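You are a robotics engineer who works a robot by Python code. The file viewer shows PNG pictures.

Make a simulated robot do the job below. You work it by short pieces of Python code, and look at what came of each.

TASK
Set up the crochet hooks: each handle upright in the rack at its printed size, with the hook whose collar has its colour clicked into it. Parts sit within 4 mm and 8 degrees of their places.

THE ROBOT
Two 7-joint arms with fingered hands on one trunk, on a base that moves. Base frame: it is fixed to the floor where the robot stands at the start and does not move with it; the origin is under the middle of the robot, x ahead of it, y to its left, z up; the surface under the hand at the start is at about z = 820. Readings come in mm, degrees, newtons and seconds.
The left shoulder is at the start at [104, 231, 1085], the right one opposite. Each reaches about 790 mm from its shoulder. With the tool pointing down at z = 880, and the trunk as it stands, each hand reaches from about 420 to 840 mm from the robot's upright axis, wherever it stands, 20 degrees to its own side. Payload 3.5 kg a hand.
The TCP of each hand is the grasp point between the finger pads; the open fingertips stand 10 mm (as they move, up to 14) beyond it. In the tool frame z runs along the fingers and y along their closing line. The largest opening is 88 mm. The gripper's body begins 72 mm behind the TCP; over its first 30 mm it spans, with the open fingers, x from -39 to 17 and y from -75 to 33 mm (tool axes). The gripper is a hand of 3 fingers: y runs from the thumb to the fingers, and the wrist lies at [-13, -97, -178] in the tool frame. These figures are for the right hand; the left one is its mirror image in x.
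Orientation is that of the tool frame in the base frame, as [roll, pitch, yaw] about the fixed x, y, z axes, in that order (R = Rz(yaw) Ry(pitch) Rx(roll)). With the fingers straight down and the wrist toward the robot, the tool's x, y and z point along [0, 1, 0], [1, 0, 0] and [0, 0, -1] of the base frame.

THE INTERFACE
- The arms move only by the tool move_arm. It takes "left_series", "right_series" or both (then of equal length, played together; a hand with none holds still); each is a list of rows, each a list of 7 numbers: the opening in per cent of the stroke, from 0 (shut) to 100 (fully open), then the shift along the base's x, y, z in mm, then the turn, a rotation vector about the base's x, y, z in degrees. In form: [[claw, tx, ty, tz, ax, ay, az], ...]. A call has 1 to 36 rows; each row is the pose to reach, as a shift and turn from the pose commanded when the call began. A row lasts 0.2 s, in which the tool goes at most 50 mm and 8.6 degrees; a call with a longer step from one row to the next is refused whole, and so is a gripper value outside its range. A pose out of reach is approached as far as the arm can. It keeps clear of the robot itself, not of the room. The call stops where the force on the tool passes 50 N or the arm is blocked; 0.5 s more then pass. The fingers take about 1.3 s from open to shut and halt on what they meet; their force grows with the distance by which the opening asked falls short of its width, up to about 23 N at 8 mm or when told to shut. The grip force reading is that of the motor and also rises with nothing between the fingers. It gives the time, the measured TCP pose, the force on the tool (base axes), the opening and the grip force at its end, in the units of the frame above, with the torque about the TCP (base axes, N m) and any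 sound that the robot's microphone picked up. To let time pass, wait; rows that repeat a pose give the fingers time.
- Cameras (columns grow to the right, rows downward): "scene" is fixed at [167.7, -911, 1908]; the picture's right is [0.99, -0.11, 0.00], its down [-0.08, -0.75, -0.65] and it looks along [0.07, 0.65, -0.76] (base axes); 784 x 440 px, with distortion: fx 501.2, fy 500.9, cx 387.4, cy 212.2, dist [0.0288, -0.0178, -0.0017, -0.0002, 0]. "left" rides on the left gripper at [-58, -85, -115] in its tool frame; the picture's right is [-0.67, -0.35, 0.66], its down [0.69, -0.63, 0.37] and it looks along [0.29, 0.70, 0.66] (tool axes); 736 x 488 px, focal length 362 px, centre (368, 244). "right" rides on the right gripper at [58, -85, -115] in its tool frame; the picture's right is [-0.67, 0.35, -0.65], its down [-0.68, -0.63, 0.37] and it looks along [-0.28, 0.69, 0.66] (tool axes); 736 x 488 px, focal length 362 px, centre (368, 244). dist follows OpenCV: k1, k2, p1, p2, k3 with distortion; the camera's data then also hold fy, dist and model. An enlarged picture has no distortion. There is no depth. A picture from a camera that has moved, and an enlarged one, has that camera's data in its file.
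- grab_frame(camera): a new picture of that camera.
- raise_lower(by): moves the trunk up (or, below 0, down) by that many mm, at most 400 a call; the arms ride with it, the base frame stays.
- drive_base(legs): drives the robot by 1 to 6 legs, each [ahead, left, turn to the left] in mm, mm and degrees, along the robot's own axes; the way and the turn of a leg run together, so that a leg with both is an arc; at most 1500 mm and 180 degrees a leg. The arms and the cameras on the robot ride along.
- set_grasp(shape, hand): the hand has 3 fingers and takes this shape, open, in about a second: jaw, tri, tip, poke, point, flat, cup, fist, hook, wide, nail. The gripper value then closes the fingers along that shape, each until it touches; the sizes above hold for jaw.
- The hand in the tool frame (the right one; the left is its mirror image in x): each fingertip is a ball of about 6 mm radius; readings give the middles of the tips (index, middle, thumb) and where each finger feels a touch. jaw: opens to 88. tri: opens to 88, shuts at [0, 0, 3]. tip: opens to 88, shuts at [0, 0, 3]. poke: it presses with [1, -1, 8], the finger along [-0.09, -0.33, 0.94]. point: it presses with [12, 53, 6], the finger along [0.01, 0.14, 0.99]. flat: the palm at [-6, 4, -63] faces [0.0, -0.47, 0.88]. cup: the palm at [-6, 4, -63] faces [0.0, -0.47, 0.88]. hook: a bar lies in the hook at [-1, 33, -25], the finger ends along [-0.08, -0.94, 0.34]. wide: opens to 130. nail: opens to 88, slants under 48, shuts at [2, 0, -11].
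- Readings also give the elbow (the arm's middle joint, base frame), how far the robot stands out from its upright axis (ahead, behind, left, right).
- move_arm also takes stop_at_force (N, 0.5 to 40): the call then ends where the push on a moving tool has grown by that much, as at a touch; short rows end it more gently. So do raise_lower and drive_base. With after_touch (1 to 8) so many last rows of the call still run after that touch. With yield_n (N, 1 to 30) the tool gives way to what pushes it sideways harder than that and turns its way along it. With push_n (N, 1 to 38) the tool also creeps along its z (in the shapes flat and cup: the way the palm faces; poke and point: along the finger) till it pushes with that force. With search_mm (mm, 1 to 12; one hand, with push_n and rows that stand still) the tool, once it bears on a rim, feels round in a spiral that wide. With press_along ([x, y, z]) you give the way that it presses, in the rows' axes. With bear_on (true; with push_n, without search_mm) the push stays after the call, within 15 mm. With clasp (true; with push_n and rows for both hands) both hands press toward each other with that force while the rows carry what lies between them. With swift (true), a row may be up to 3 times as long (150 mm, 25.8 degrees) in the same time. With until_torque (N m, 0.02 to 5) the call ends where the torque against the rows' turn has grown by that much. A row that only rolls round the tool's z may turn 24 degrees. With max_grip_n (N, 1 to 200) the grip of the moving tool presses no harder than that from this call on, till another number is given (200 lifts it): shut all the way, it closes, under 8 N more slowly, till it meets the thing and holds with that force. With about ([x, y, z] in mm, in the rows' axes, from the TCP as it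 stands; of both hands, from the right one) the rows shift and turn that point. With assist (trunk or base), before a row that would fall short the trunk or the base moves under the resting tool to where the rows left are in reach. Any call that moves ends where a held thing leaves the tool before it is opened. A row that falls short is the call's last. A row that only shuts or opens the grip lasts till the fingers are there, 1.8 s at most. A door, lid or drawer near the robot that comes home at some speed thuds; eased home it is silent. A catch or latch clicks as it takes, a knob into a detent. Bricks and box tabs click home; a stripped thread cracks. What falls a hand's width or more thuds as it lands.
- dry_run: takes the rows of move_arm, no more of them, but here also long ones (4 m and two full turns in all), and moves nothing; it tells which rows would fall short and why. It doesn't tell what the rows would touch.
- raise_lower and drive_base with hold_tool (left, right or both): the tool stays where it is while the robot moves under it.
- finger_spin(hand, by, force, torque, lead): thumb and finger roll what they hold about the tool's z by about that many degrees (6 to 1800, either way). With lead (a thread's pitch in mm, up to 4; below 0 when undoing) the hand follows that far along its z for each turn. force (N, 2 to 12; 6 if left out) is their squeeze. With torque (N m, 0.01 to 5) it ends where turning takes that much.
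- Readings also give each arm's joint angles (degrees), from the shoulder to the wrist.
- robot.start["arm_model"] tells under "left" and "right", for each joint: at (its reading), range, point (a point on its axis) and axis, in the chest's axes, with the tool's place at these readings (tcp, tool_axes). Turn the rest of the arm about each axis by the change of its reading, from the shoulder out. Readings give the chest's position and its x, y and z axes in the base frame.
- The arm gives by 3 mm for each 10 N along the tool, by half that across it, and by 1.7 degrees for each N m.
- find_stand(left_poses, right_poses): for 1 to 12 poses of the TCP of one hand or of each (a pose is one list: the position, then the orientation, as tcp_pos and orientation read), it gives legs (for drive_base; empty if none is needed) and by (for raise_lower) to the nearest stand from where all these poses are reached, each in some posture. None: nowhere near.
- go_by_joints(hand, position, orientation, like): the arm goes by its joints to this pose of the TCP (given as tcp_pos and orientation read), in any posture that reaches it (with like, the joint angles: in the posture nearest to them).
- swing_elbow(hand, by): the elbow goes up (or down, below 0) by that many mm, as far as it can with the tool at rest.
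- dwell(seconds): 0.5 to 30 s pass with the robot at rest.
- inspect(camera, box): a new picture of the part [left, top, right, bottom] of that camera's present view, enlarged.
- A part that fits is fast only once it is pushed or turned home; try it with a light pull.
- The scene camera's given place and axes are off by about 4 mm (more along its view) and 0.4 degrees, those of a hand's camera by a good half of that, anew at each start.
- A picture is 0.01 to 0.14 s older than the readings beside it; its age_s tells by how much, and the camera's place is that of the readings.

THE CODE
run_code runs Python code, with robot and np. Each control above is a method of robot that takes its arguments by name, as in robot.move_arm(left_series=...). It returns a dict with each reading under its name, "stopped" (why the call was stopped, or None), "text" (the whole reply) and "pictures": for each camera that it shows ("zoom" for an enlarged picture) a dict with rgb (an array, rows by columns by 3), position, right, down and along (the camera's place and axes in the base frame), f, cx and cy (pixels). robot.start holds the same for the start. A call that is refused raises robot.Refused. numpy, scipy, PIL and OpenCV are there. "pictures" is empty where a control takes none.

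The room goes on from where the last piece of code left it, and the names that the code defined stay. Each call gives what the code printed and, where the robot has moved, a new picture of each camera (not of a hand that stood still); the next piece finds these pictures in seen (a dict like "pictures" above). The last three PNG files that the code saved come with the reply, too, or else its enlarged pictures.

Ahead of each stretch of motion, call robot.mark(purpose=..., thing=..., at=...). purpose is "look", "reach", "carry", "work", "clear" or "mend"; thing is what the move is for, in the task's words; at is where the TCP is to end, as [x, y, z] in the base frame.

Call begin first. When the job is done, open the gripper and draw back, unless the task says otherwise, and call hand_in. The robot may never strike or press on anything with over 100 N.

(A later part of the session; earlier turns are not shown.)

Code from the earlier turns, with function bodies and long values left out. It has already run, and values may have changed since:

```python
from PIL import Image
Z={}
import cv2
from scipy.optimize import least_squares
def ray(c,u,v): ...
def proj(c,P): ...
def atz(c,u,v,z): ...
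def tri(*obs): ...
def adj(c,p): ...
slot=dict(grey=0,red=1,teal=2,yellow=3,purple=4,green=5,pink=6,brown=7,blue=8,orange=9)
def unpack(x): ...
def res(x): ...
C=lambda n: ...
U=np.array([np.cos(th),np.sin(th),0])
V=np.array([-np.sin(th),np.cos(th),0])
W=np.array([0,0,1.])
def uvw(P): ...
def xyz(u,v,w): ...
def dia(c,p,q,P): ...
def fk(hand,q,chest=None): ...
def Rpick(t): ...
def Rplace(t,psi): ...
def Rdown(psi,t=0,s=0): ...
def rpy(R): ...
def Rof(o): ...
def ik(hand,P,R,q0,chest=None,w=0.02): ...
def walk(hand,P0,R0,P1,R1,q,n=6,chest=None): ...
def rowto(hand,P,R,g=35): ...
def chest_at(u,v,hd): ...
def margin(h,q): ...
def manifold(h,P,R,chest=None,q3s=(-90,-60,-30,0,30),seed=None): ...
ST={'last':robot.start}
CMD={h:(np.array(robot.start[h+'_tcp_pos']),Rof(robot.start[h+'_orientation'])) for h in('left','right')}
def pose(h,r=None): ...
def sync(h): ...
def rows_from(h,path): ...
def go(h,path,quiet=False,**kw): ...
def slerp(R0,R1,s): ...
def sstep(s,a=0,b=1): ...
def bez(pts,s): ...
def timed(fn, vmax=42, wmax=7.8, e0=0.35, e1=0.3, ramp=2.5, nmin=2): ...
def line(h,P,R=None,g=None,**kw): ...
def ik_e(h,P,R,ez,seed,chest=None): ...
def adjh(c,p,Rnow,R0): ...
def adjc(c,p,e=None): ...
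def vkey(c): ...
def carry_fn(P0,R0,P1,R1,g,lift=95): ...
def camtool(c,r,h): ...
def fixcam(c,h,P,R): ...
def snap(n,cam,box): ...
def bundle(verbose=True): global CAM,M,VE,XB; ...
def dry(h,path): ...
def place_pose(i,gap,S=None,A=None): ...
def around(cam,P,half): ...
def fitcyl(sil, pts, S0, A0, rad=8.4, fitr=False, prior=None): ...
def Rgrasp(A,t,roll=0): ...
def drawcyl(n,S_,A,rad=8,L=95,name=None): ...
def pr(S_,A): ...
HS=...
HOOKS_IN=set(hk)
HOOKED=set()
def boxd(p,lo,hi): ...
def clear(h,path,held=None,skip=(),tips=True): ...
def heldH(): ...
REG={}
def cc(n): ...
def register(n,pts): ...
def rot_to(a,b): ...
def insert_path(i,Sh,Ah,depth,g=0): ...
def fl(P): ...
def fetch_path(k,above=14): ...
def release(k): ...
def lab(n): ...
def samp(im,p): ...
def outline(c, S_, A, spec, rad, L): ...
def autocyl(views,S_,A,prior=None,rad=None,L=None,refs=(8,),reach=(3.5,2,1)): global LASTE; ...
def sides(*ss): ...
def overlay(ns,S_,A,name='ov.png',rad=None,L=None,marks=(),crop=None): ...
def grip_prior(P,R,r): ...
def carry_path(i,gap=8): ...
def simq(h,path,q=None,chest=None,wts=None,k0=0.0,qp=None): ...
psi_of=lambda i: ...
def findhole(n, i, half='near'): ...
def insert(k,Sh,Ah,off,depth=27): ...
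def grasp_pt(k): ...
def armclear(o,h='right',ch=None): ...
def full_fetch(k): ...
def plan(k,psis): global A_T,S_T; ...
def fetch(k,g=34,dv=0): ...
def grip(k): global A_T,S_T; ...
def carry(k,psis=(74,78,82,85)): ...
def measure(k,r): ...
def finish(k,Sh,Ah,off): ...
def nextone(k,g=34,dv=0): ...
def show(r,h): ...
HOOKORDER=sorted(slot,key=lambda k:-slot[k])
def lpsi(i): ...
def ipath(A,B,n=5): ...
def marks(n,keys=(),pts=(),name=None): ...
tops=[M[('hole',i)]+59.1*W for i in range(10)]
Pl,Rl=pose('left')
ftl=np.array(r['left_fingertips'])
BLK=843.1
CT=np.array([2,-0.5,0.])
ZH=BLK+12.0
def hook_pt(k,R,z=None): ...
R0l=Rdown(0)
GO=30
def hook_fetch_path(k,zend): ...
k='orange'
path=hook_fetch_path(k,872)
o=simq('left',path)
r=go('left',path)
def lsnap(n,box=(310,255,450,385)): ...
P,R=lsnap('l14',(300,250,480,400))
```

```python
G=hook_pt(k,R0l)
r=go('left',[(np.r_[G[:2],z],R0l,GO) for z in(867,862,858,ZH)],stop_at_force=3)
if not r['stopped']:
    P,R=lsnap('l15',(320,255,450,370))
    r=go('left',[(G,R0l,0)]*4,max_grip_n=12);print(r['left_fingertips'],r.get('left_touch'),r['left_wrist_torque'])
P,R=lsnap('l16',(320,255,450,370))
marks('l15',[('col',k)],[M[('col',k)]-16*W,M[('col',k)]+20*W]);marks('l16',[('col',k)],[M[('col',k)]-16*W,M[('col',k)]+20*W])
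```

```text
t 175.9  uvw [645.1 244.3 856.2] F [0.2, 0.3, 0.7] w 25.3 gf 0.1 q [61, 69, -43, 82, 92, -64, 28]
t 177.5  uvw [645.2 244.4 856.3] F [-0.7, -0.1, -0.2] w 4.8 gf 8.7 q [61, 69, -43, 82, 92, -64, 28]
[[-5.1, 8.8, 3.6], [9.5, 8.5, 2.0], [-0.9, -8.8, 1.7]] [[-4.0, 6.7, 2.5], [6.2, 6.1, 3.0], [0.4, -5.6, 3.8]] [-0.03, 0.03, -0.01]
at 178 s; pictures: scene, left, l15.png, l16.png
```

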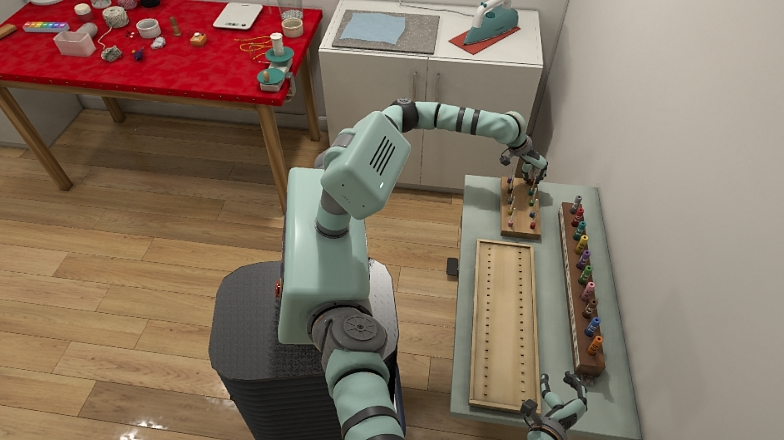

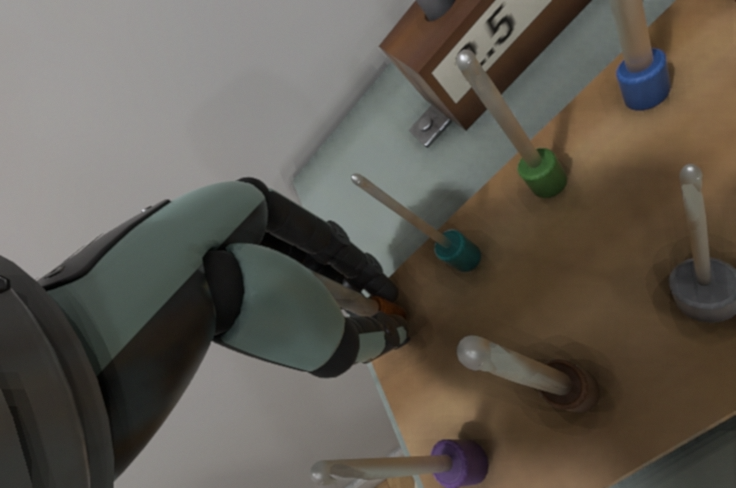

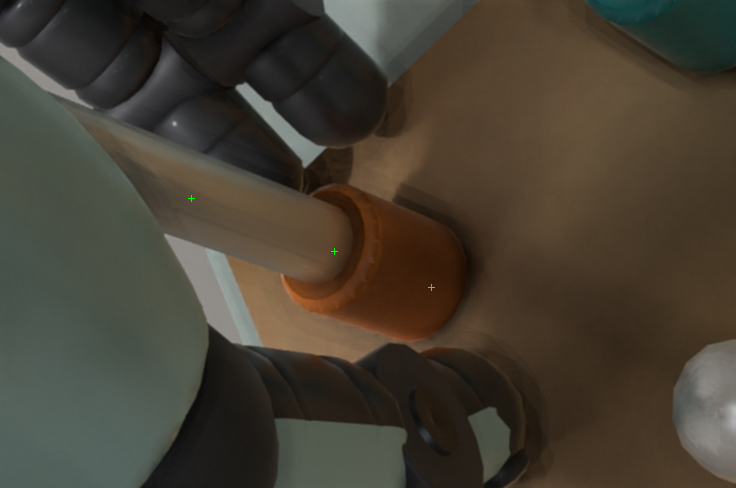

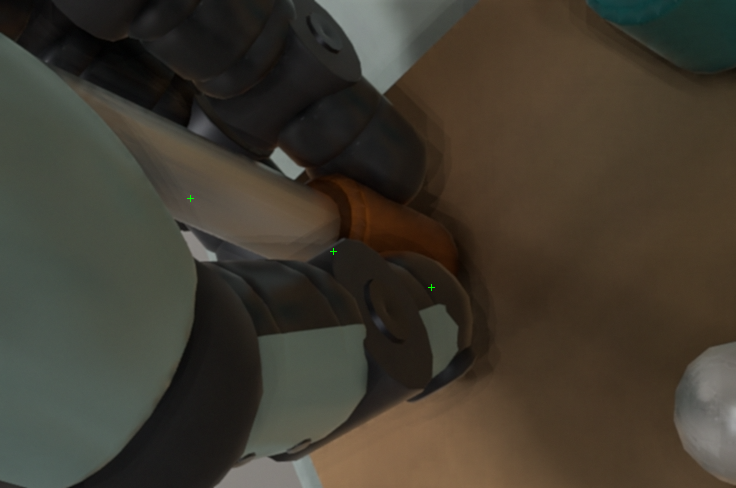

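```python
TOP={k:M[('hole',slot[k])]+59.1*W for k in slot}
STEM=22.
CB_T=np.array([1.5,0,12.6]);AX_T=np.array([0,0,1.])   # collar underside and hook axis (down) in the tool
def hook_place_pose(k,gap):
    R=Rdown(lpsi(slot[k]));R=rot_to(R@AX_T,-W)@R
    return TOP[k]+gap*W-R@(CB_T+STEM*AX_T),R
def hook_carry_path(k,gap=6):
    P0,R0=CMD['left'];P1,R1=hook_place_pose(k,gap);Pa=np.r_[P0[:2],925.]
    head=[(P0+z*W,R0,0) for z in(3,9,19,36)];Pb=head[-1][0];L1=np.linalg.norm((P1-P0)[:2])
    def f(s):
        if s<.1: return Pb+(Pa-Pb)*s/.1,R0,0
        t=(s-.1)/.9;return bez([Pa,np.r_[P0[:2],1005],np.r_[P0[:2]*.8+P1[:2]*.2,1000],P1+22*W+min(60,L1*.25)*V-8*U,P1],t),slerp(R0,R1,sstep(t,.2,.95)),0
    return head+timed(f,vmax=44,e0=.6,e1=.25,ramp=3)
def heldK(): return (CB_T,AX_T,(STEM-3,STEM/2),3)
HOOKS_IN.discard(k)
path=hook_carry_path(k);o=simq('left',path)
print(len(path),np.round(o[-1]),min(margin('left',q[:7]) for q in o),clear('left',path[3:],heldK()),dry('left',path+[(path[-1][0]-32*W,path[-1][1],0)]))
robot.mark(purpose='carry',thing='orange hook',at=fl(TOP[k]+12.6*W))
r=go('left',path);print(r['left_fingertips'],r.get('left_touch'))
P,R=lsnap('l17',(345,260,485,390))
snap('r31','right',around('right',TOP[k]+30*W,70));snap('s10','scene',around('scene',TOP[k]+25*W,66))
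pts=[TOP[k],P+R@CB_T,P+R@(CB_T+STEM*AX_T),P+R@(CB_T-16*AX_T)]
for n in('l17','r31','s10'): marks(n,pts=pts);print(n,np.round(proj(cc(n),pts)).tolist())
```

```text
21 [ 107.    3.  -58.   43.   86.  -78.   47.  450.  -56. 1104.] 26.398032933961083 [('hd_orange', (4, 17, 'obj')), ('block', (13, 0, 'obj')), ('hd_blue', (16, 15, 'obj')), ('hook_purple', (19, 0, 'h7')), ('hook_teal', (25, 3, 'obj'))] every row is in reach
t 182.2  uvw [ 752.4 -287.1  970. ] F [0.4, -0.5, 0.7] w 4.6 gf 11.8 q [106, 4, -57, 45, 85, -79, 49]
[[-4.4, 8.8, 3.8], [9.5, 8.5, 2.0], [0.0, -7.9, 2.4]] [[-2.5, 7.2, 2.9], [6.0, 6.0, 3.0], [-0.2, -4.0, 3.4]]
l17 [[435.0, 288.0], [307.0, 242.0], [409.0, 280.0], [219.0, 210.0]]
r31 [[453.0, 409.0], [372.0, 259.0], [435.0, 377.0], [324.0, 168.0]]
s10 [[372.0, 255.0], [397.0, 217.0], [377.0, 246.0], [412.0, 195.0]]
at 182 s; pictures: scene, left, l17.png, r31.png, s10.png
```

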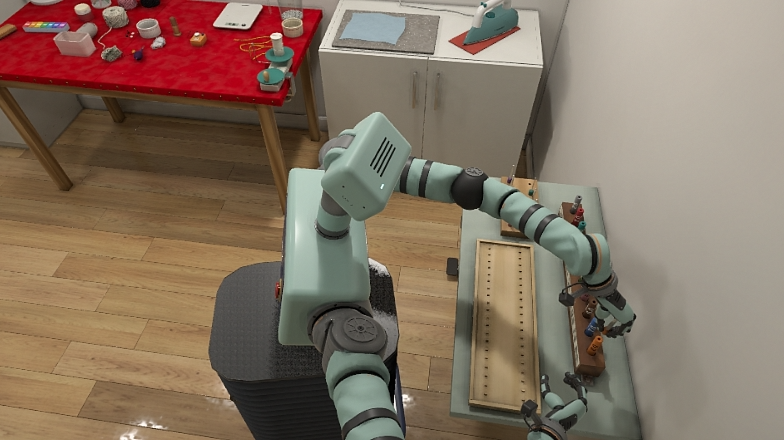

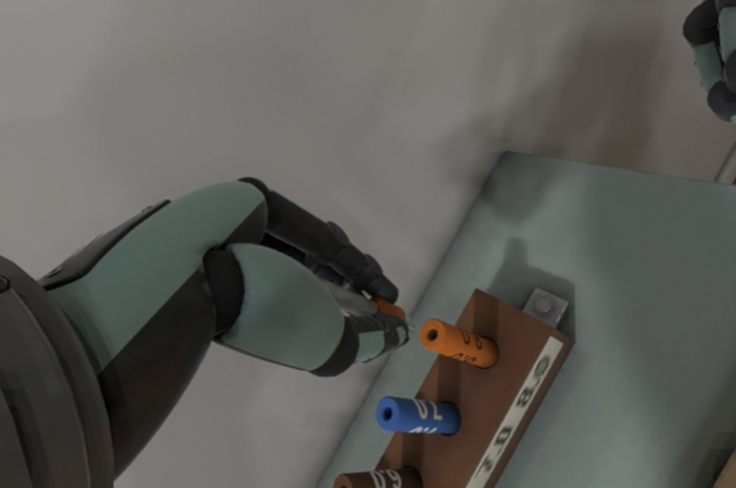

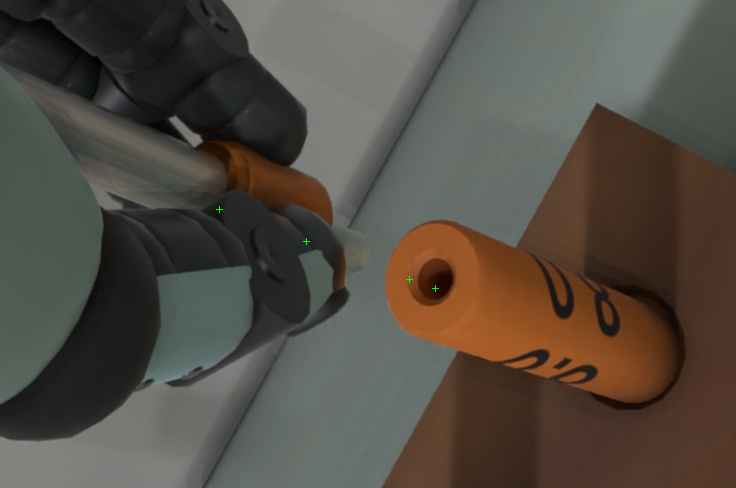

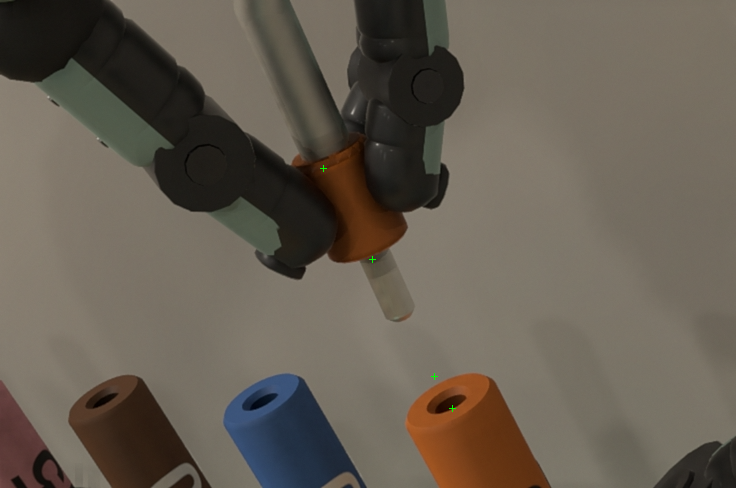

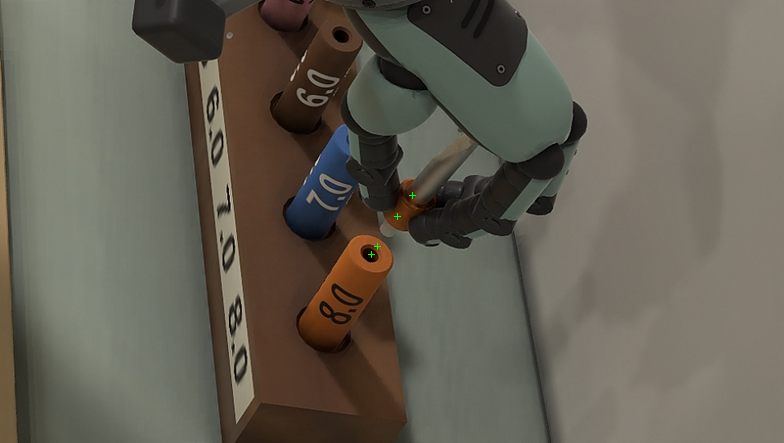

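```python
def reg_on(n,P_,p):
    REG.pop(n,None);c=cc(n);o,d=ray(c,*p);e=P_-o;REG[n]=adj(c,np.r_[e-(e@d)*d,0,0,0]);return uvw(e-(e@d)*d)
def solve_hook(k,views,L=None):
    # views: name -> (socket px, stem tip px, [axis px...])
    P,R=pose('left');P=.5*(P+CMD['left'][0])
    for n,v in views.items(): print(n,'reg',reg_on(n,TOP[k],v[0]),end='; ')
    T0=P+R@(CB_T+STEM*AX_T)
    def f(x):
        T=x[:3];A=np.array([x[3],x[4],-1]);A/=np.linalg.norm(A);o=[]
        for n,v in views.items():
            c=cc(n);w={'l':1/.25,'r':1/.35,'s':1/.6}[n[0]]
            if v[1] is not None: O,d=ray(c,*v[1]);e=T-O;o+=list((e-(e@d)*d)*w)
            for p in v[2]: O,d=ray(c,*p);nn=np.cross(d,A);o.append((T-O)@nn/np.linalg.norm(nn)*w)
        return np.r_[o,(T-T0)/8,x[3:]/.15]
    s=least_squares(f,np.r_[T0,0,0]);T=s.x[:3];A=np.array([s.x[3],s.x[4],-1]);A/=np.linalg.norm(A)
    print('\ntip-socket',uvw(T-TOP[k]),'axis',uvw(A)*57.3,'tip in tool',R.T@(T-P),'axis in tool',R.T@A*100,'res',np.round(s.fun[:-5],1))
    return T,A
T,A=solve_hook(k,{'l17':((432,277),(359,251),[(110,156),(170,177)]),'r31':((447,400),(400,314),[(265,12),(320,137),(379,266)]),'s10':((370,254),(386,232),[(440,167)])})
print('collar underside',tri((cc('r31'),368,243),(cc('l17'),308,226))[0]-T, 'stem dia',dia(cc('r31'),(372,288),(401,277),T),'socket',dia(cc('l17'),(431,250),(431,305),TOP[k]),dia(cc('l17'),(436,259),(434,299),TOP[k]))
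```

```text
l17 reg [-1.   1.  -0.5]; r31 reg [-0.3 -0.6 -1.4]; s10 reg [ 0.6 -0.2  0.1]; 
tip-socket [ 0.2  0.2 16.6] axis [ -5.5  -0.9 -57. ] tip in tool [ 1.7  0.2 24.4] axis in tool [-4.7 -7.7 99.6] res [ 0.1  0.   0.1 -0.4  0.5  0.1 -0.2 -0.1  0.5 -0.1  0.  -0.5  0.3 -0.1 -0.6]
collar underside [-0.8 -0.9 12.8] stem dia 4.765198091189398 socket 7.0675711131654815 5.153249772362247
at 182 s; pictures: none, as the robot has not moved
```

```python
STEM=13.5
def hook_at(k,T,A,z):
    P0,R0=HREF;Q=rot_to(A,-W);return (TOP[k]+z*W+Q@(P0-T),Q@R0,0)
HREF=CMD['left']
path=[hook_at(k,T,A,z) for z in(11,6,2.5,-.5,-3.5,-6.5,-9,-11.5,-13.5,-14.5)]
r=go('left',path,stop_at_force=6);print(r['left_fingertips'],r.get('left_touch'),'tip depth',(pose('left')[0]-hook_at(k,T,A,0)[0])[2])
REG.pop('r32',None);snap('r32','right',around('right',TOP[k]+15*W,62));
```

```text
t 184.5  uvw [ 747.9 -286.6  940.1] F [0.5, -0.9, 3.4] w 3.5 gf 11.9 q [103, 8, -63, 56, 77, -74, 56]
    ['heard: snap']
[[-4.4, 8.8, 3.8], [9.5, 8.5, 2.0], [0.8, -6.7, 3.2]] [[-2.1, 7.6, 2.3], [6.0, 6.2, 4.0], [-0.6, -4.4, 3.1]] tip depth -12.281188281266395
at 185 s; pictures: scene, left, 238_zoom.png
```

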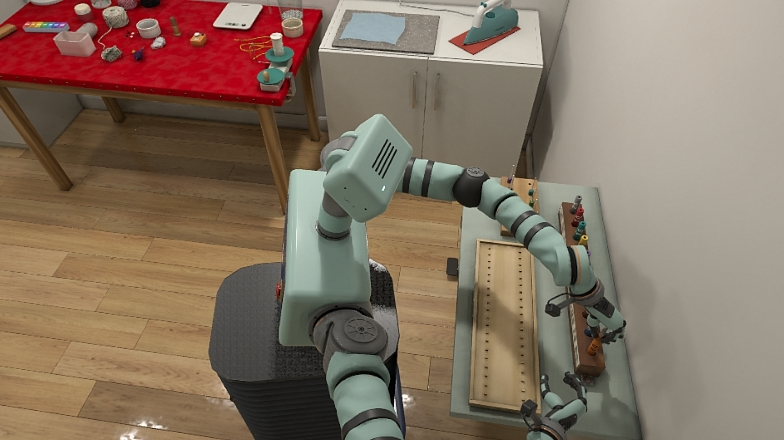

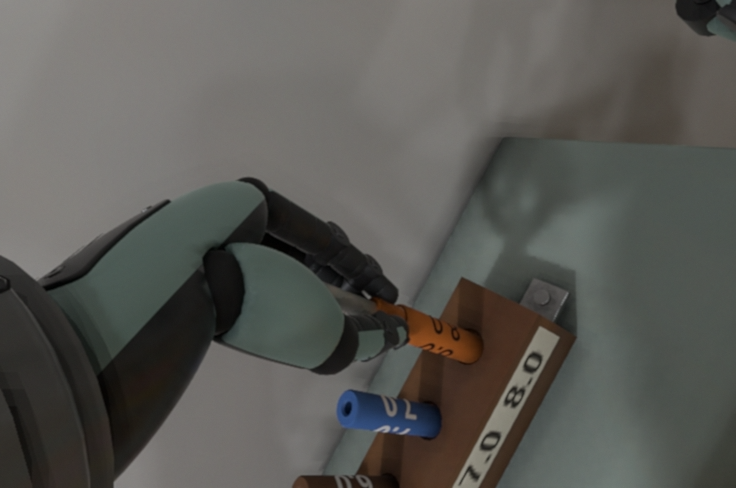

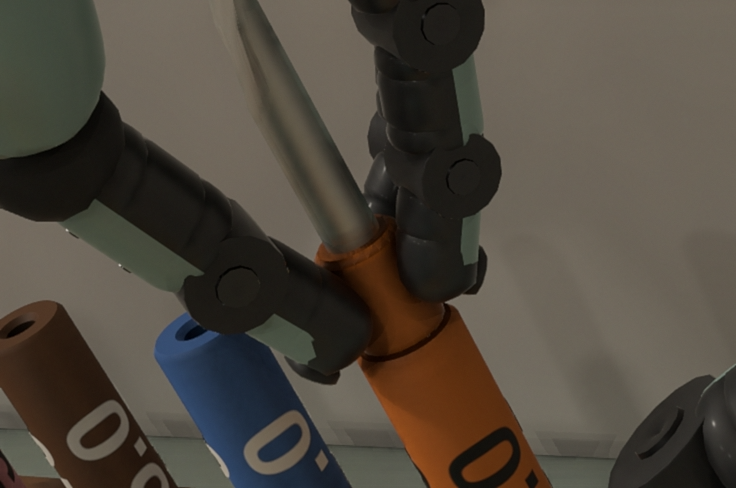

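```python
def hook_release(k):
    P0,R0=CMD['left'];robot.mark(purpose='clear',thing=k+' hook',at=fl(P0+1*W))
    r=go('left',[(P0+1*W,R0,GO)]);HOOKED.add(k);return r
def hook_fetch_path(k):
    P0,R0=CMD['left'];G=hook_pt(k,R0l);Pa=hook_pt(k,R0l,926);x=R0[:,0].copy();x[2]=0
    def f(s):
        if s<.8: t=s/.8;P=bez([P0,P0+45*W+8*x,P0+50*W+75*x,np.r_[Pa[:2],1000],Pa],t)
        else: t=1;P=Pa+(G-Pa)*(s-.8)/.2
        return P,slerp(R0,R0l,sstep(t,.15,.85)),GO
    return timed(f,vmax=40,e0=.25,e1=.15,ramp=3.5)
def hookgap(path,k):
    # least distance of finger spheres from the hook just set
    w=1e9;q=uvw(TOP[k])
    for a,b in zip(path,path[1:]):
        for s in(0,.33,.66):
            P=a[0]+(b[0]-a[0])*s;R=a[1]
            for c in[(-5,19,3,7),(9,19,3,7),(0,-19,3,7),(2,32,-25,13),(0,-27,-20,10),(0,-32,-45,16)]:
                w=min(w,boxd(uvw(P+R@np.array(c[:3])),(q[0],q[1],q[2]),(q[0],q[1],q[2]+68))-4-c[3])
    return round(w)
def hook_next(k,prev):
    path=hook_fetch_path(k);o=simq('left',path);d=dry('left',path)
    cl=clear('left',path[1:-1],skip=('hook_'+k,'hd_'+prev,'block'));hg=hookgap([CMD['left']+(0,)]+path[:8],prev)
    print('fetch',k,len(path),np.round(o[-1]),round(min(margin('left',q[:7]) for q in o)),cl[:3],'own',hg,d)
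    assert d=='every row is in reach' and cl[0][1][0]>2 and hg>3
    robot.mark(purpose='reach',thing=k+' hook',at=fl(path[-1][0]))
    r=go('left',path);assert not r['stopped'] and np.linalg.norm(r['left_force'])<3
    P,R=lsnap('lh',(320,255,450,370));marks('lh',[('col',k)],[M[('col',k)]-16*W])
def hook_grip_carry(k):
    G,R=CMD['left'];r=go('left',[(G,R,0)]*4,max_grip_n=12);print(r['left_fingertips'],r.get('left_touch'))
    assert r['left_grasp_force']>6 and all(t is not None for t in r['left_touch'])
    HOOKS_IN.discard(k);path=hook_carry_path(k);o=simq('left',path);d=dry('left',path+[(path[-1][0]-22*W,path[-1][1],0)]);cl=clear('left',path[3:],heldK(),skip=('hd_'+k,))
    print('carry',len(path),np.round(o[-1]),round(min(margin('left',q[:7]) for q in o)),cl[:3],d)
    assert d=='every row is in reach' and cl[0][1][0]>4
    robot.mark(purpose='carry',thing=k+' hook',at=fl(TOP[k]+12*W))
    r=go('left',path);assert not r['stopped'];print(r['left_fingertips'],r.get('left_touch'));hook_look(k)
def hook_look(k):
    P,R=lsnap('lk',(350,270,473,352));REG.pop('rk',None);snap('rk','right',around('right',TOP[k]+24*W,61))
    pts=[TOP[k],P+R@(CB_T+STEM*AX_T),P+R@(CB_T-36*AX_T)]
    for n in('lk','rk'): print(n,np.round(proj(cc(n),pts)).tolist());Image.fromarray(Z[n]['rgb']).save(n+'.png')
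AX_T=np.array([-.03,-.05,1]);AX_T/=np.linalg.norm(AX_T);CB_T=np.array([1.7,.2,24.4])-STEM*np.array([-.047,-.077,.996])
hook_release('orange');k='blue';hook_next(k,'orange')
```

```text
t 185.8  uvw [ 747.9 -286.4  941.8] F [0.1, 0.1, -0.1] w 23.6 gf 0.1 q [103, 8, -63, 57, 78, -74, 56]
fetch blue 17 [  69.   66.  -55.   99.   79.  -69.   57.  292.  257. 1040.] 31 [('hook_yellow', (8, 14, 'h7')), ('hook_green', (22, 14, 'h9')), ('hook_red', (26, 12, 'h0'))] own 4 every row is in reach
t 190.1  uvw [643.9 118.7 856.4] F [-0.4, -0.1, -0.3] w 23.7 gf 0.1 q [69, 67, -54, 100, 80, -70, 58]
at 190 s; pictures: scene, left, lh.png
```

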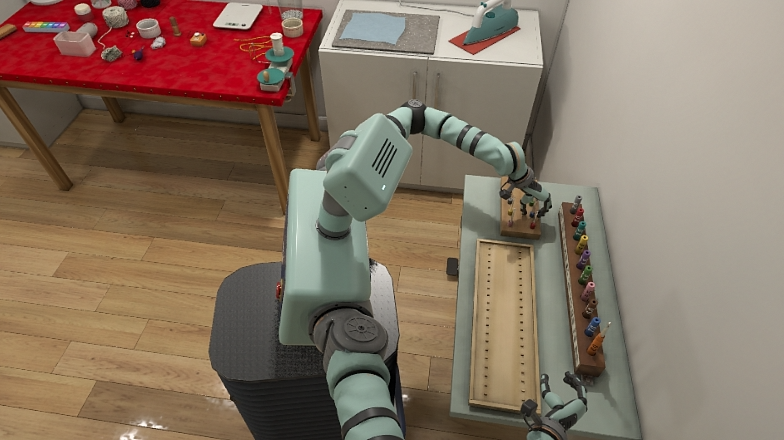

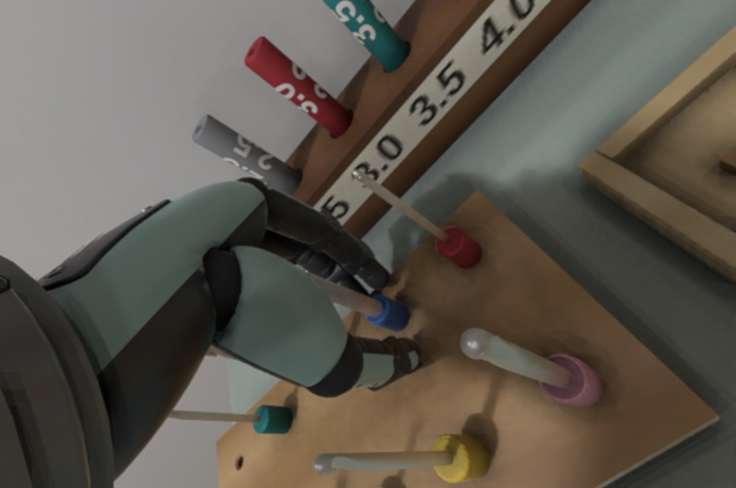

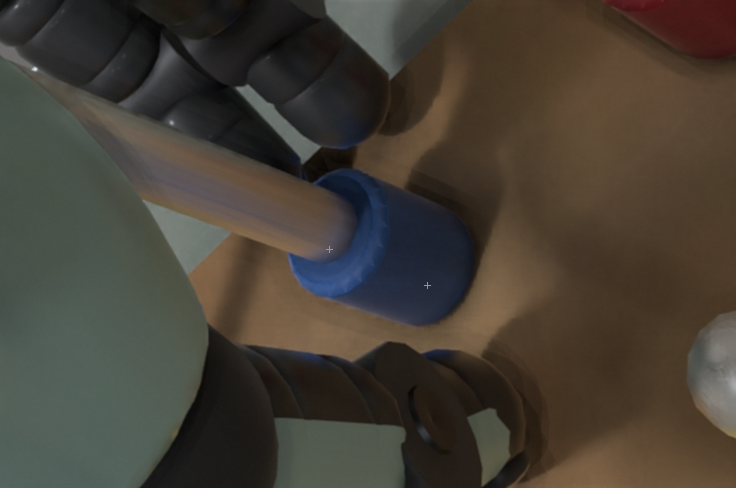

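```python
hook_grip_carry('blue')
```

```text
t 192.0  uvw [644.2 118.2 856.3] F [0.3, -0.8, 0.6] w 0.7 gf 9.7 q [69, 67, -54, 100, 79, -70, 58]
[[-4.9, 7.4, 5.6], [9.6, 5.8, 3.6], [0.7, -10.4, 3.0]] [[-3.7, 6.8, 5.8], [4.8, 3.7, 4.0], [1.0, -6.5, 2.9]]
carry 17 [ 102.   14.  -61.   60.   82.  -78.   56.  454.    4. 1088.] 37 [('hd_brown', (18, 11, 'obj')), ('hook_yellow', (19, 0, 'h7')), ('hd_orange', (20, 13, 'h2'))] every row is in reach
t 196.4  uvw [ 749.4 -240.3  961.4] F [-0.6, -0.1, -0.4] w 0.1 gf 11.8 q [102, 15, -60, 61, 82, -80, 57]
[[-5.1, 9.7, 3.9], [9.6, 5.8, 3.6], [-0.1, -9.1, 3.3]] [[-4.7, 5.4, 3.7], [5.7, 3.2, 3.9], [0.1, -5.1, 3.7]]
lk [[428.0, 366.0], [372.0, 356.0], [-105.0, 179.0]]
rk [[448.0, 380.0], [419.0, 344.0], [246.0, 55.0]]
at 196 s; pictures: scene, left, lk.png, rk.png
```

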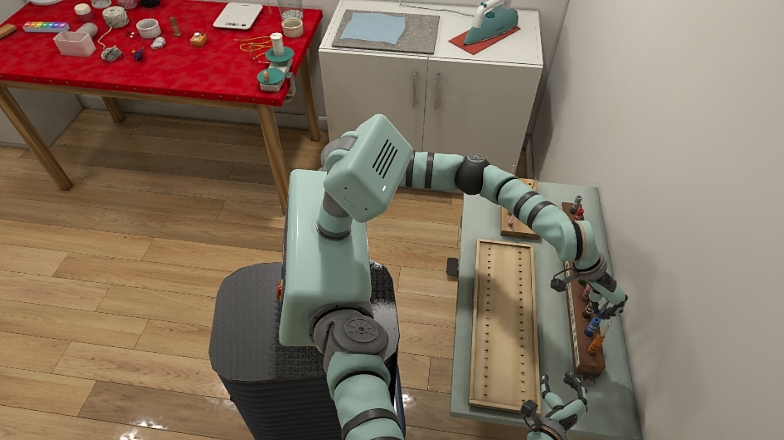

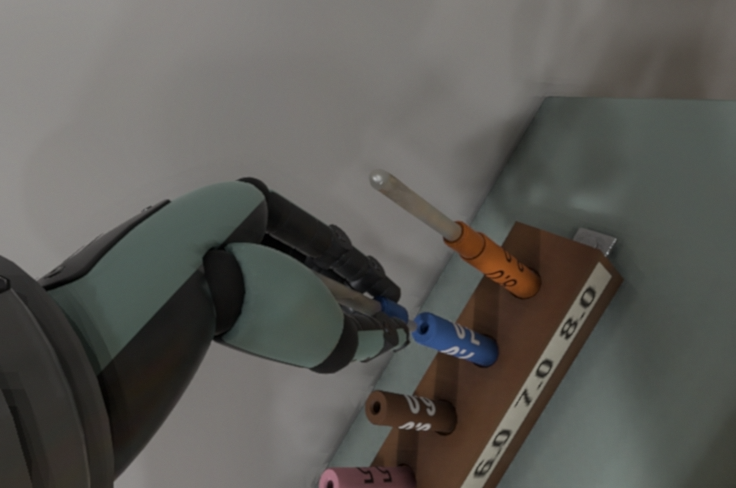

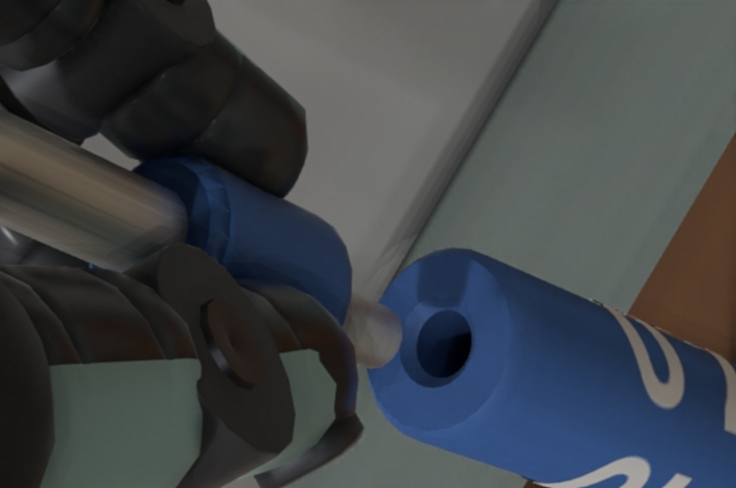

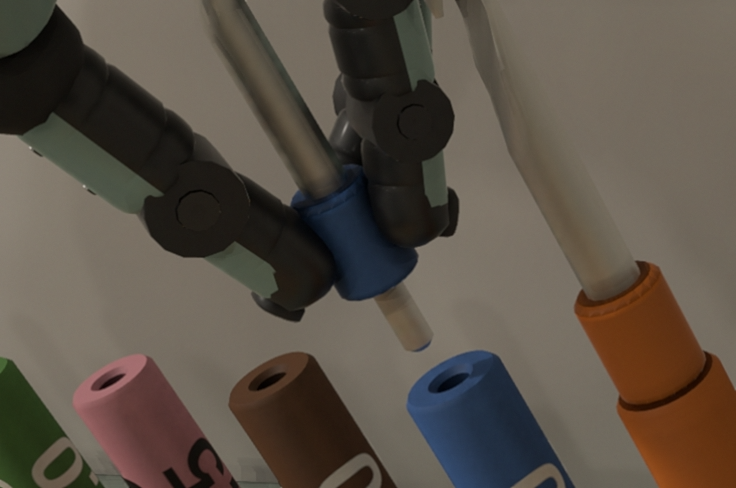

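```python
def hook_insert(k,T,A):
    global HREF
    HREF=CMD['left'];gap=(T-TOP[k])[2]
    assert np.linalg.norm((T-TOP[k])[:2])<6 and 1.5<gap<12
    robot.mark(purpose='work',thing=k+' hook',at=fl(hook_at(k,T,A,-13)[0]))
    path=[hook_at(k,T,A,z) for z in(min(gap-1,4),2,-1,-4.5,-8,-11,-13.2,-14.5)]
    r=go('left',path,stop_at_force=8);print(r.get('left_touch'),'tip depth',round((pose('left')[0]-hook_at(k,T,A,0)[0])[2],1))
    return 'snap' in r['text'] or 'click' in r['text']
def step(k,views):
    T,A=solve_hook(k,views)
    if not hook_insert(k,T,A): print('NO SNAP');hook_look(k);return
    hook_release(k);j=HOOKORDER.index(k)+1
    if j<10:
        hook_next(HOOKORDER[j],k);import os;os.remove('lh.png');hook_grip_carry(HOOKORDER[j])
step('blue',{'lk':((436,344),(382,338),[(40,184),(120,219)]),'rk':((449,381),(420,343),[(245,40),(305,150)])})
```

```text
lk reg [-0.4  1.8  0. ]; rk reg [-0.   0.1  0.2]; 
tip-socket [-0.7  0.8  7.3] axis [ -0.    2.2 -57.3] tip in tool [ 2.   0.3 24.3] axis in tool [ 0.7 -6.  99.8] res [ 0.4 -0.3  0.3 -0.1  0.1 -0.7  0.5 -0.5  0.4 -0.6]
t 198.4  uvw [ 750.  -240.4  942. ] F [-1.4, -0.2, 4.4] w 0.2 gf 12.0 q [100, 16, -62, 63, 80, -75, 57]
    ['heard: snap']
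[[-4.1, 7.0, 3.9], [6.1, 4.5, 4.0], [0.1, -5.0, 2.7]] tip depth -9.6
t 199.0  uvw [ 749.7 -240.9  939.5] F [0.1, -0.5, 0.3] w 2.2 gf 0.1 q [100, 16, -62, 63, 80, -75, 57]
fetch brown 19 [  59.   82.  -51.  103.   86.  -58.   44.  215.  289. 1068.] 38 [('hook_teal', (-3, 16, 'h3')), ('hook_purple', (22, 16, 'h9')), ('hook_green', (24, 16, 'h3'))] own 5 every row is in reach
Traceback (most recent call last):
  File "code71", line 16, in <module>
    step('blue',{'lk':((436,344),(382,338),[(40,184),(120,219)]),'rk':((449,381),(420,343),[(245,40),(305,150)])})
    ~~~~^^^^^^^^^^^^^^^^^^^^^^^^^^^^^^^^^^^^^^^^^^^^^^^^^^^^^^^^^^^^^^^^^^^^^^^^^^^^^^^^^^^^^^^^^^^^^^^^^^^^^^^^^^
  File "code71", line 15, in step
    hook_next(HOOKORDER[j],k);import os;os.remove('lh.png');hook_grip_carry(HOOKORDER[j])
    ~~~~~~~~~^^^^^^^^^^^^^^^^
  File "code69", line 25, in hook_next
    assert d=='every row is in reach' and cl[0][1][0]>2 and hg>3
           ^^^^^^^^^^^^^^^^^^^^^^^^^^^^^^^^^^^^^^^^^^^^^^^^^^^^^
AssertionError
at 199 s; pictures: scene, left
```

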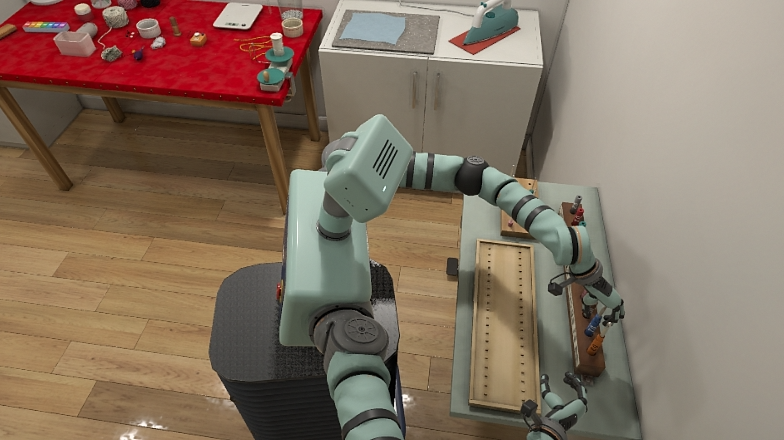

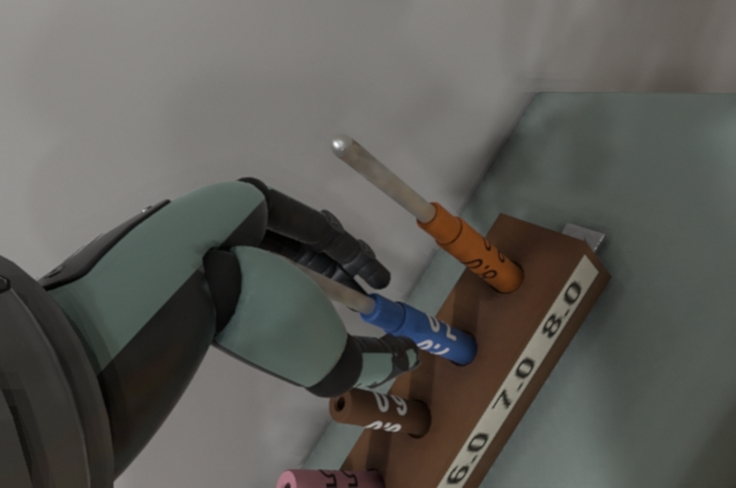

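```python
HS[3]=(-2,30,-58,14);HS[2]=(-2,30,-28,14)
hook_next('brown','blue');hook_grip_carry('brown')
```

```text
fetch brown 19 [  59.   82.  -51.  103.   86.  -58.   44.  215.  289. 1068.] 38 [('hook_teal', (11, 15, 'h2')), ('hook_purple', (22, 16, 'h9')), ('hook_grey', (26, 14, 'h0'))] own 5 every row is in reach
t 204.3  uvw [584.5 202.3 857.9] F [0.4, 0.0, 0.7] w 26.8 gf 0.1 q [60, 83, -50, 105, 86, -58, 44]
t 205.9  uvw [585.3 201.6 857.1] F [0.8, -0.7, 1.0] w 1.7 gf 8.5 q [60, 83, -50, 105, 86, -58, 44]
[[-6.1, 5.0, 3.5], [8.6, 6.8, 4.3], [0.3, -11.7, 3.2]] [[-2.2, 3.5, 3.9], [5.7, 3.6, 4.0], [2.5, -7.2, 1.8]]
carry 18 [ 100.   21.  -61.   67.   83.  -80.   58.  452.   44. 1086.] 39 [('hook_teal', (13, 0, 'h2')), ('hd_pink', (18, 12, 'obj')), ('hd_blue', (21, 14, 'h0'))] every row is in reach
t 209.1 STOP stopped in row 14 (left hand): the held thing left the tool; the comma uvw [690.3 -38.8 986.7] F [-0.2, 0.9, -0.7] w 0.1 gf 11.7 q [93, 49, -56, 93, 92, -87, 63]
    ['heard: thud']
Traceback (most recent call last):
  File "code72", line 3, in <module>
    hook_next('brown','blue');hook_grip_carry('brown')
                              ~~~~~~~~~~~~~~~^^^^^^^^^
  File "code69", line 36, in hook_grip_carry
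    r=go('left',path);assert not r['stopped'];print(r['left_fingertips'],r.get('left_touch'));hook_look(k)
                             ^^^^^^^^^^^^^^^^
AssertionError
at 209 s; pictures: scene, left, lh.png
```

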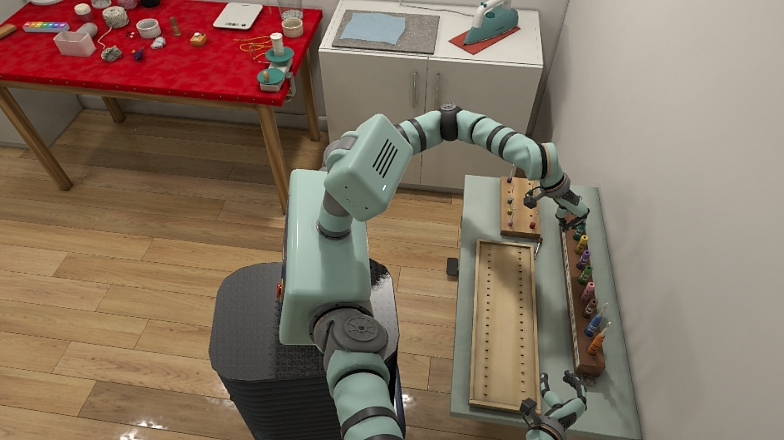

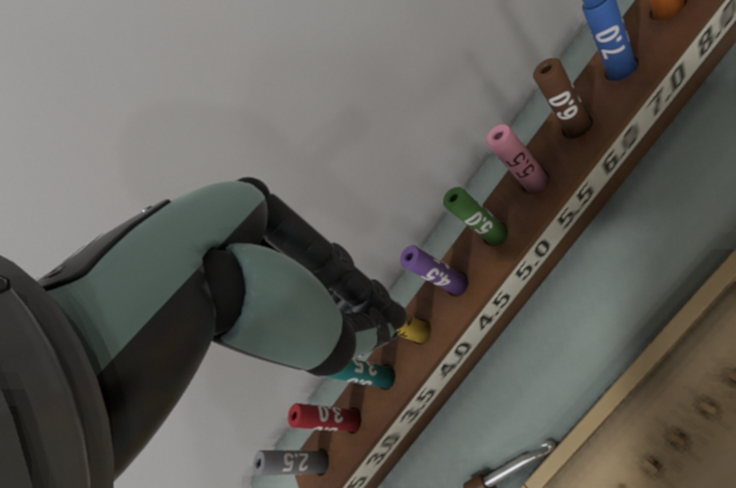

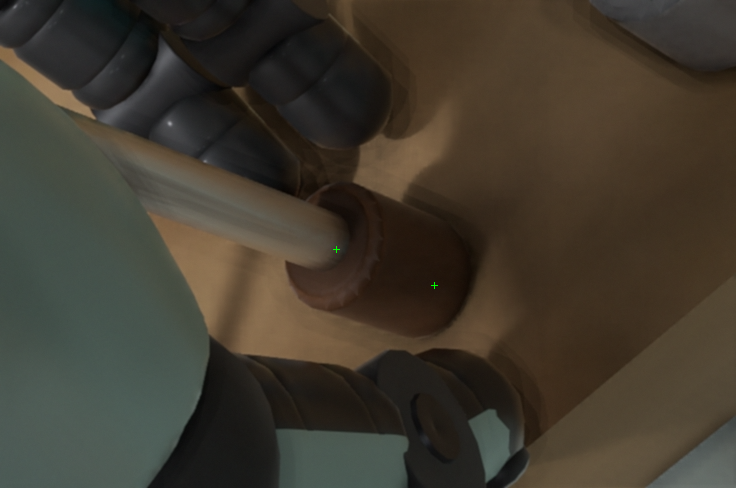

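```python
sync('left');print(ST['last']['left_fingertips'],rpy(pose('left')[1]))
snap('s11','scene',[500,210,580,270]);snap('l20','left',[440,405,565,488]);snap('r33','right',[80,270,205,353])
```

```text
[[-3.4, -3.9, 0.4], [8.8, 1.4, 2.0], [2.6, -4.2, 0.8]] [178.4  -1.   63.4]
at 209 s; pictures: 262_zoom.png, 263_zoom.png, 264_zoom.png
```

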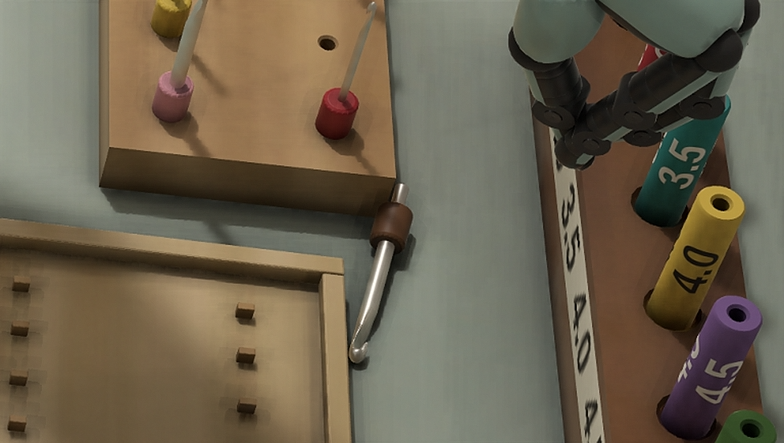

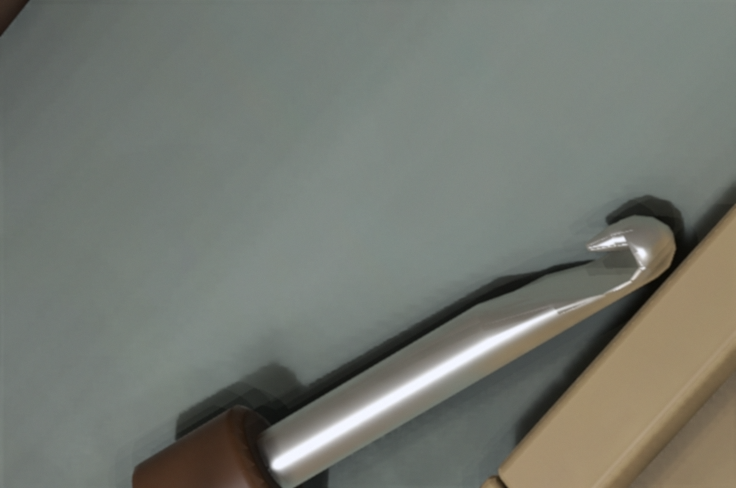

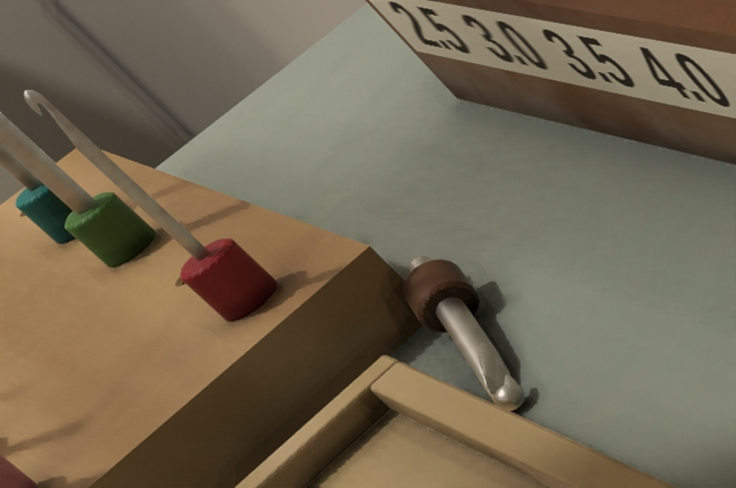

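```python
print(uvw(tri((cc('s11'),402,186),(cc('r33'),419,263))[0]),uvw(tri((cc('s11'),391,226),(cc('r33'),440,293))[0]),uvw(tri((cc('s11'),357,355),(cc('r33'),507,395),(cc('l20'),643,245))[0]))
HOOKORDER=['orange','blue','pink','green','purple','yellow','teal','red','grey','brown']
k='pink';CT=np.array([0,0,0.]);ZH=BLK+11.0
robot.mark(purpose='reach',thing='pink hook',at=fl(hook_pt(k,R0l)))
r=robot.set_grasp(shape='tip',hand='left');ST['last']=r;show(r,'left');print(r['left_fingertips'])
P0,R0=CMD['left'];Pa=hook_pt(k,R0l,926);G=hook_pt(k,R0l,868)
def f(s):
    if s<.8: t=s/.8;P=bez([P0,np.r_[Pa[:2],995],Pa],t)
    else: t=1;P=Pa+(G-Pa)*(s-.8)/.2
    return P,slerp(R0,R0l,sstep(t,0,.85)),GO
path=timed(f,vmax=32,e0=.3,e1=.25,ramp=3);print(len(path),clear('left',path,skip=('hook_pink',))[:3],dry('left',path))
r=go('left',path);print(r['left_fingertips'],r.get('left_touch'))
P,R=lsnap('lh',(300,240,470,390));marks('lh',[('col',k)],[M[('col',k)]-16*W]+list(P+np.array(r['left_fingertips'])@R.T))
```

```text
[673.4  62.9 832.1] [668.8  44.6 830.5] [654.9 -10.7 825.4]
t 210.2  uvw [692.8 -39.1 985.2] F [-0.7, -0.2, -0.7] w 78.8 gf 0.0 q [93, 49, -56, 93, 92, -87, 63]
[[-1.9, 43.3, 4.0], [8.5, -3.8, -37.3], [0.4, -47.1, 2.6]]
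11 [('hook_red', (12, 10, 'h2')), ('block', (14, 10, 'h0')), ('hook_yellow', (24, 7, 'h1'))] every row is in reach
t 213.0  uvw [587.5  76.7 867. ] F [0.0, 0.7, -0.1] w 24.0 gf 0.0 q [69, 73, -56, 118, 77, -76, 74]
[[0.5, 19.2, 4.1], [6.8, -3.3, -38.4], [0.2, -19.7, 2.7]] None
at 213 s; pictures: scene, left, lh.png
```

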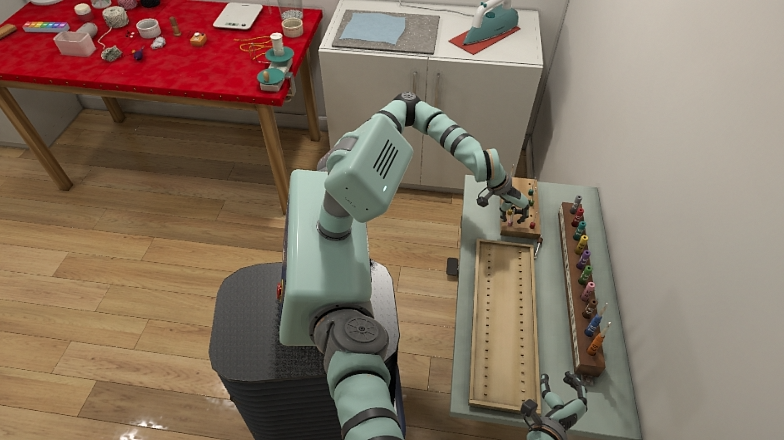

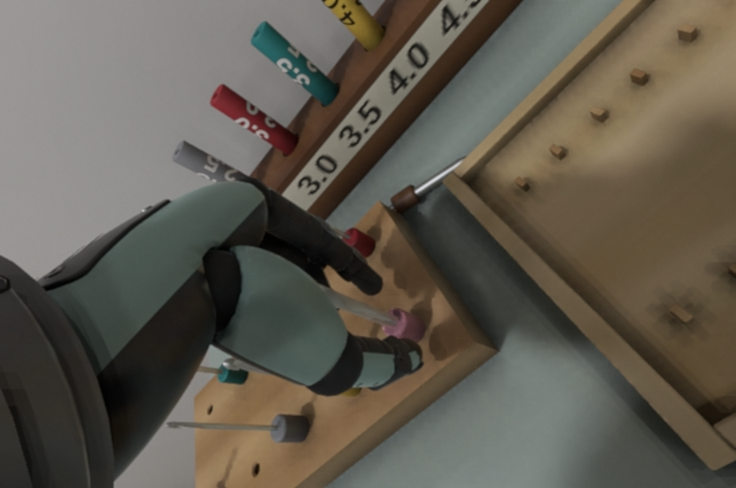

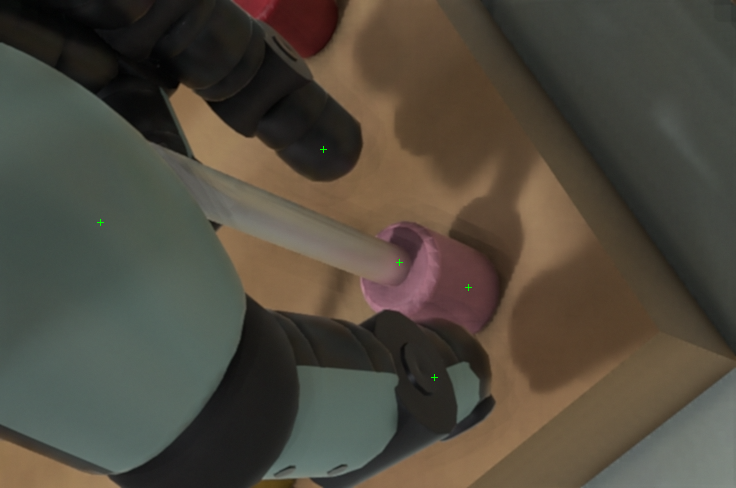

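```python
LEAN=7;R0l=Rdown(0,-LEAN);PIN=np.array([0.3,0,3.2]);ZP=BLK+8.2
HS[0]=(0,15,3,7);HS[1]=(-12,5,-42,12)
def hook_pt(k,R,z=None):
    p=M[('col',k)].copy();p[2]=ZP;p=p-R@PIN
    if z is not None: p[2]=z
    return p
def collar(k):
    P,R=lsnap('lh',(320,255,450,370));c0=M[('col',k)]
    spec=[('side',s,e) for s in(4,7,10,13) for e in(1,-1)]+[('end',a) for a in(-60,-45,-30,-15,0,15,30,45,60)]
    S_,A,e=autocyl({'lh':spec},c0,-W,lambda s,a:[(s[2]-c0[2])/.1,a[0]/.01,a[1]/.01],rad=7.1,L=17.3,refs=(9,12),reach=(2.5,1.2,.8))
    d=R.T@(np.r_[S_[:2],ZP]-P)-PIN;print('collar off pinch (tool)',d,round(e,2));overlay(['lh'],S_,A,'lh.png',rad=7.1,L=17.3)
    return R@np.array([d[0],d[1],0])
G=hook_pt(k,R0l);P0,R0=CMD['left']
path=[(P0+(G-P0)*s,slerp(R0,R0l,min(1,s*1.8)),GO) for s in(.3,.6,.85,1)];print(clear('left',path,skip=('hook_pink','block'))[:3])
r=go('left',path,stop_at_force=3);print(r['left_fingertips'],r.get('left_touch'))
dc=collar(k)
```

```text
[('hook_yellow', (9, 1, 'h1')), ('hook_red', (12, 0, 'h2')), ('hook_grey', (39, 3, 'h9'))]
t 214.3  uvw [587.7  76.6 854.5] F [-0.6, -1.2, 1.0] w 25.8 gf 0.1 q [65, 74, -54, 115, 78, -66, 69]
[[0.5, 19.2, 4.1], [6.8, -3.3, -38.4], [0.2, -19.7, 2.7]] [[-1.0, 21.1, 10.1], None, None]
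collar off pinch (tool) [ 2.4 -1.4 -0.3] 0.05
at 214 s; pictures: scene, left, lh.png
```

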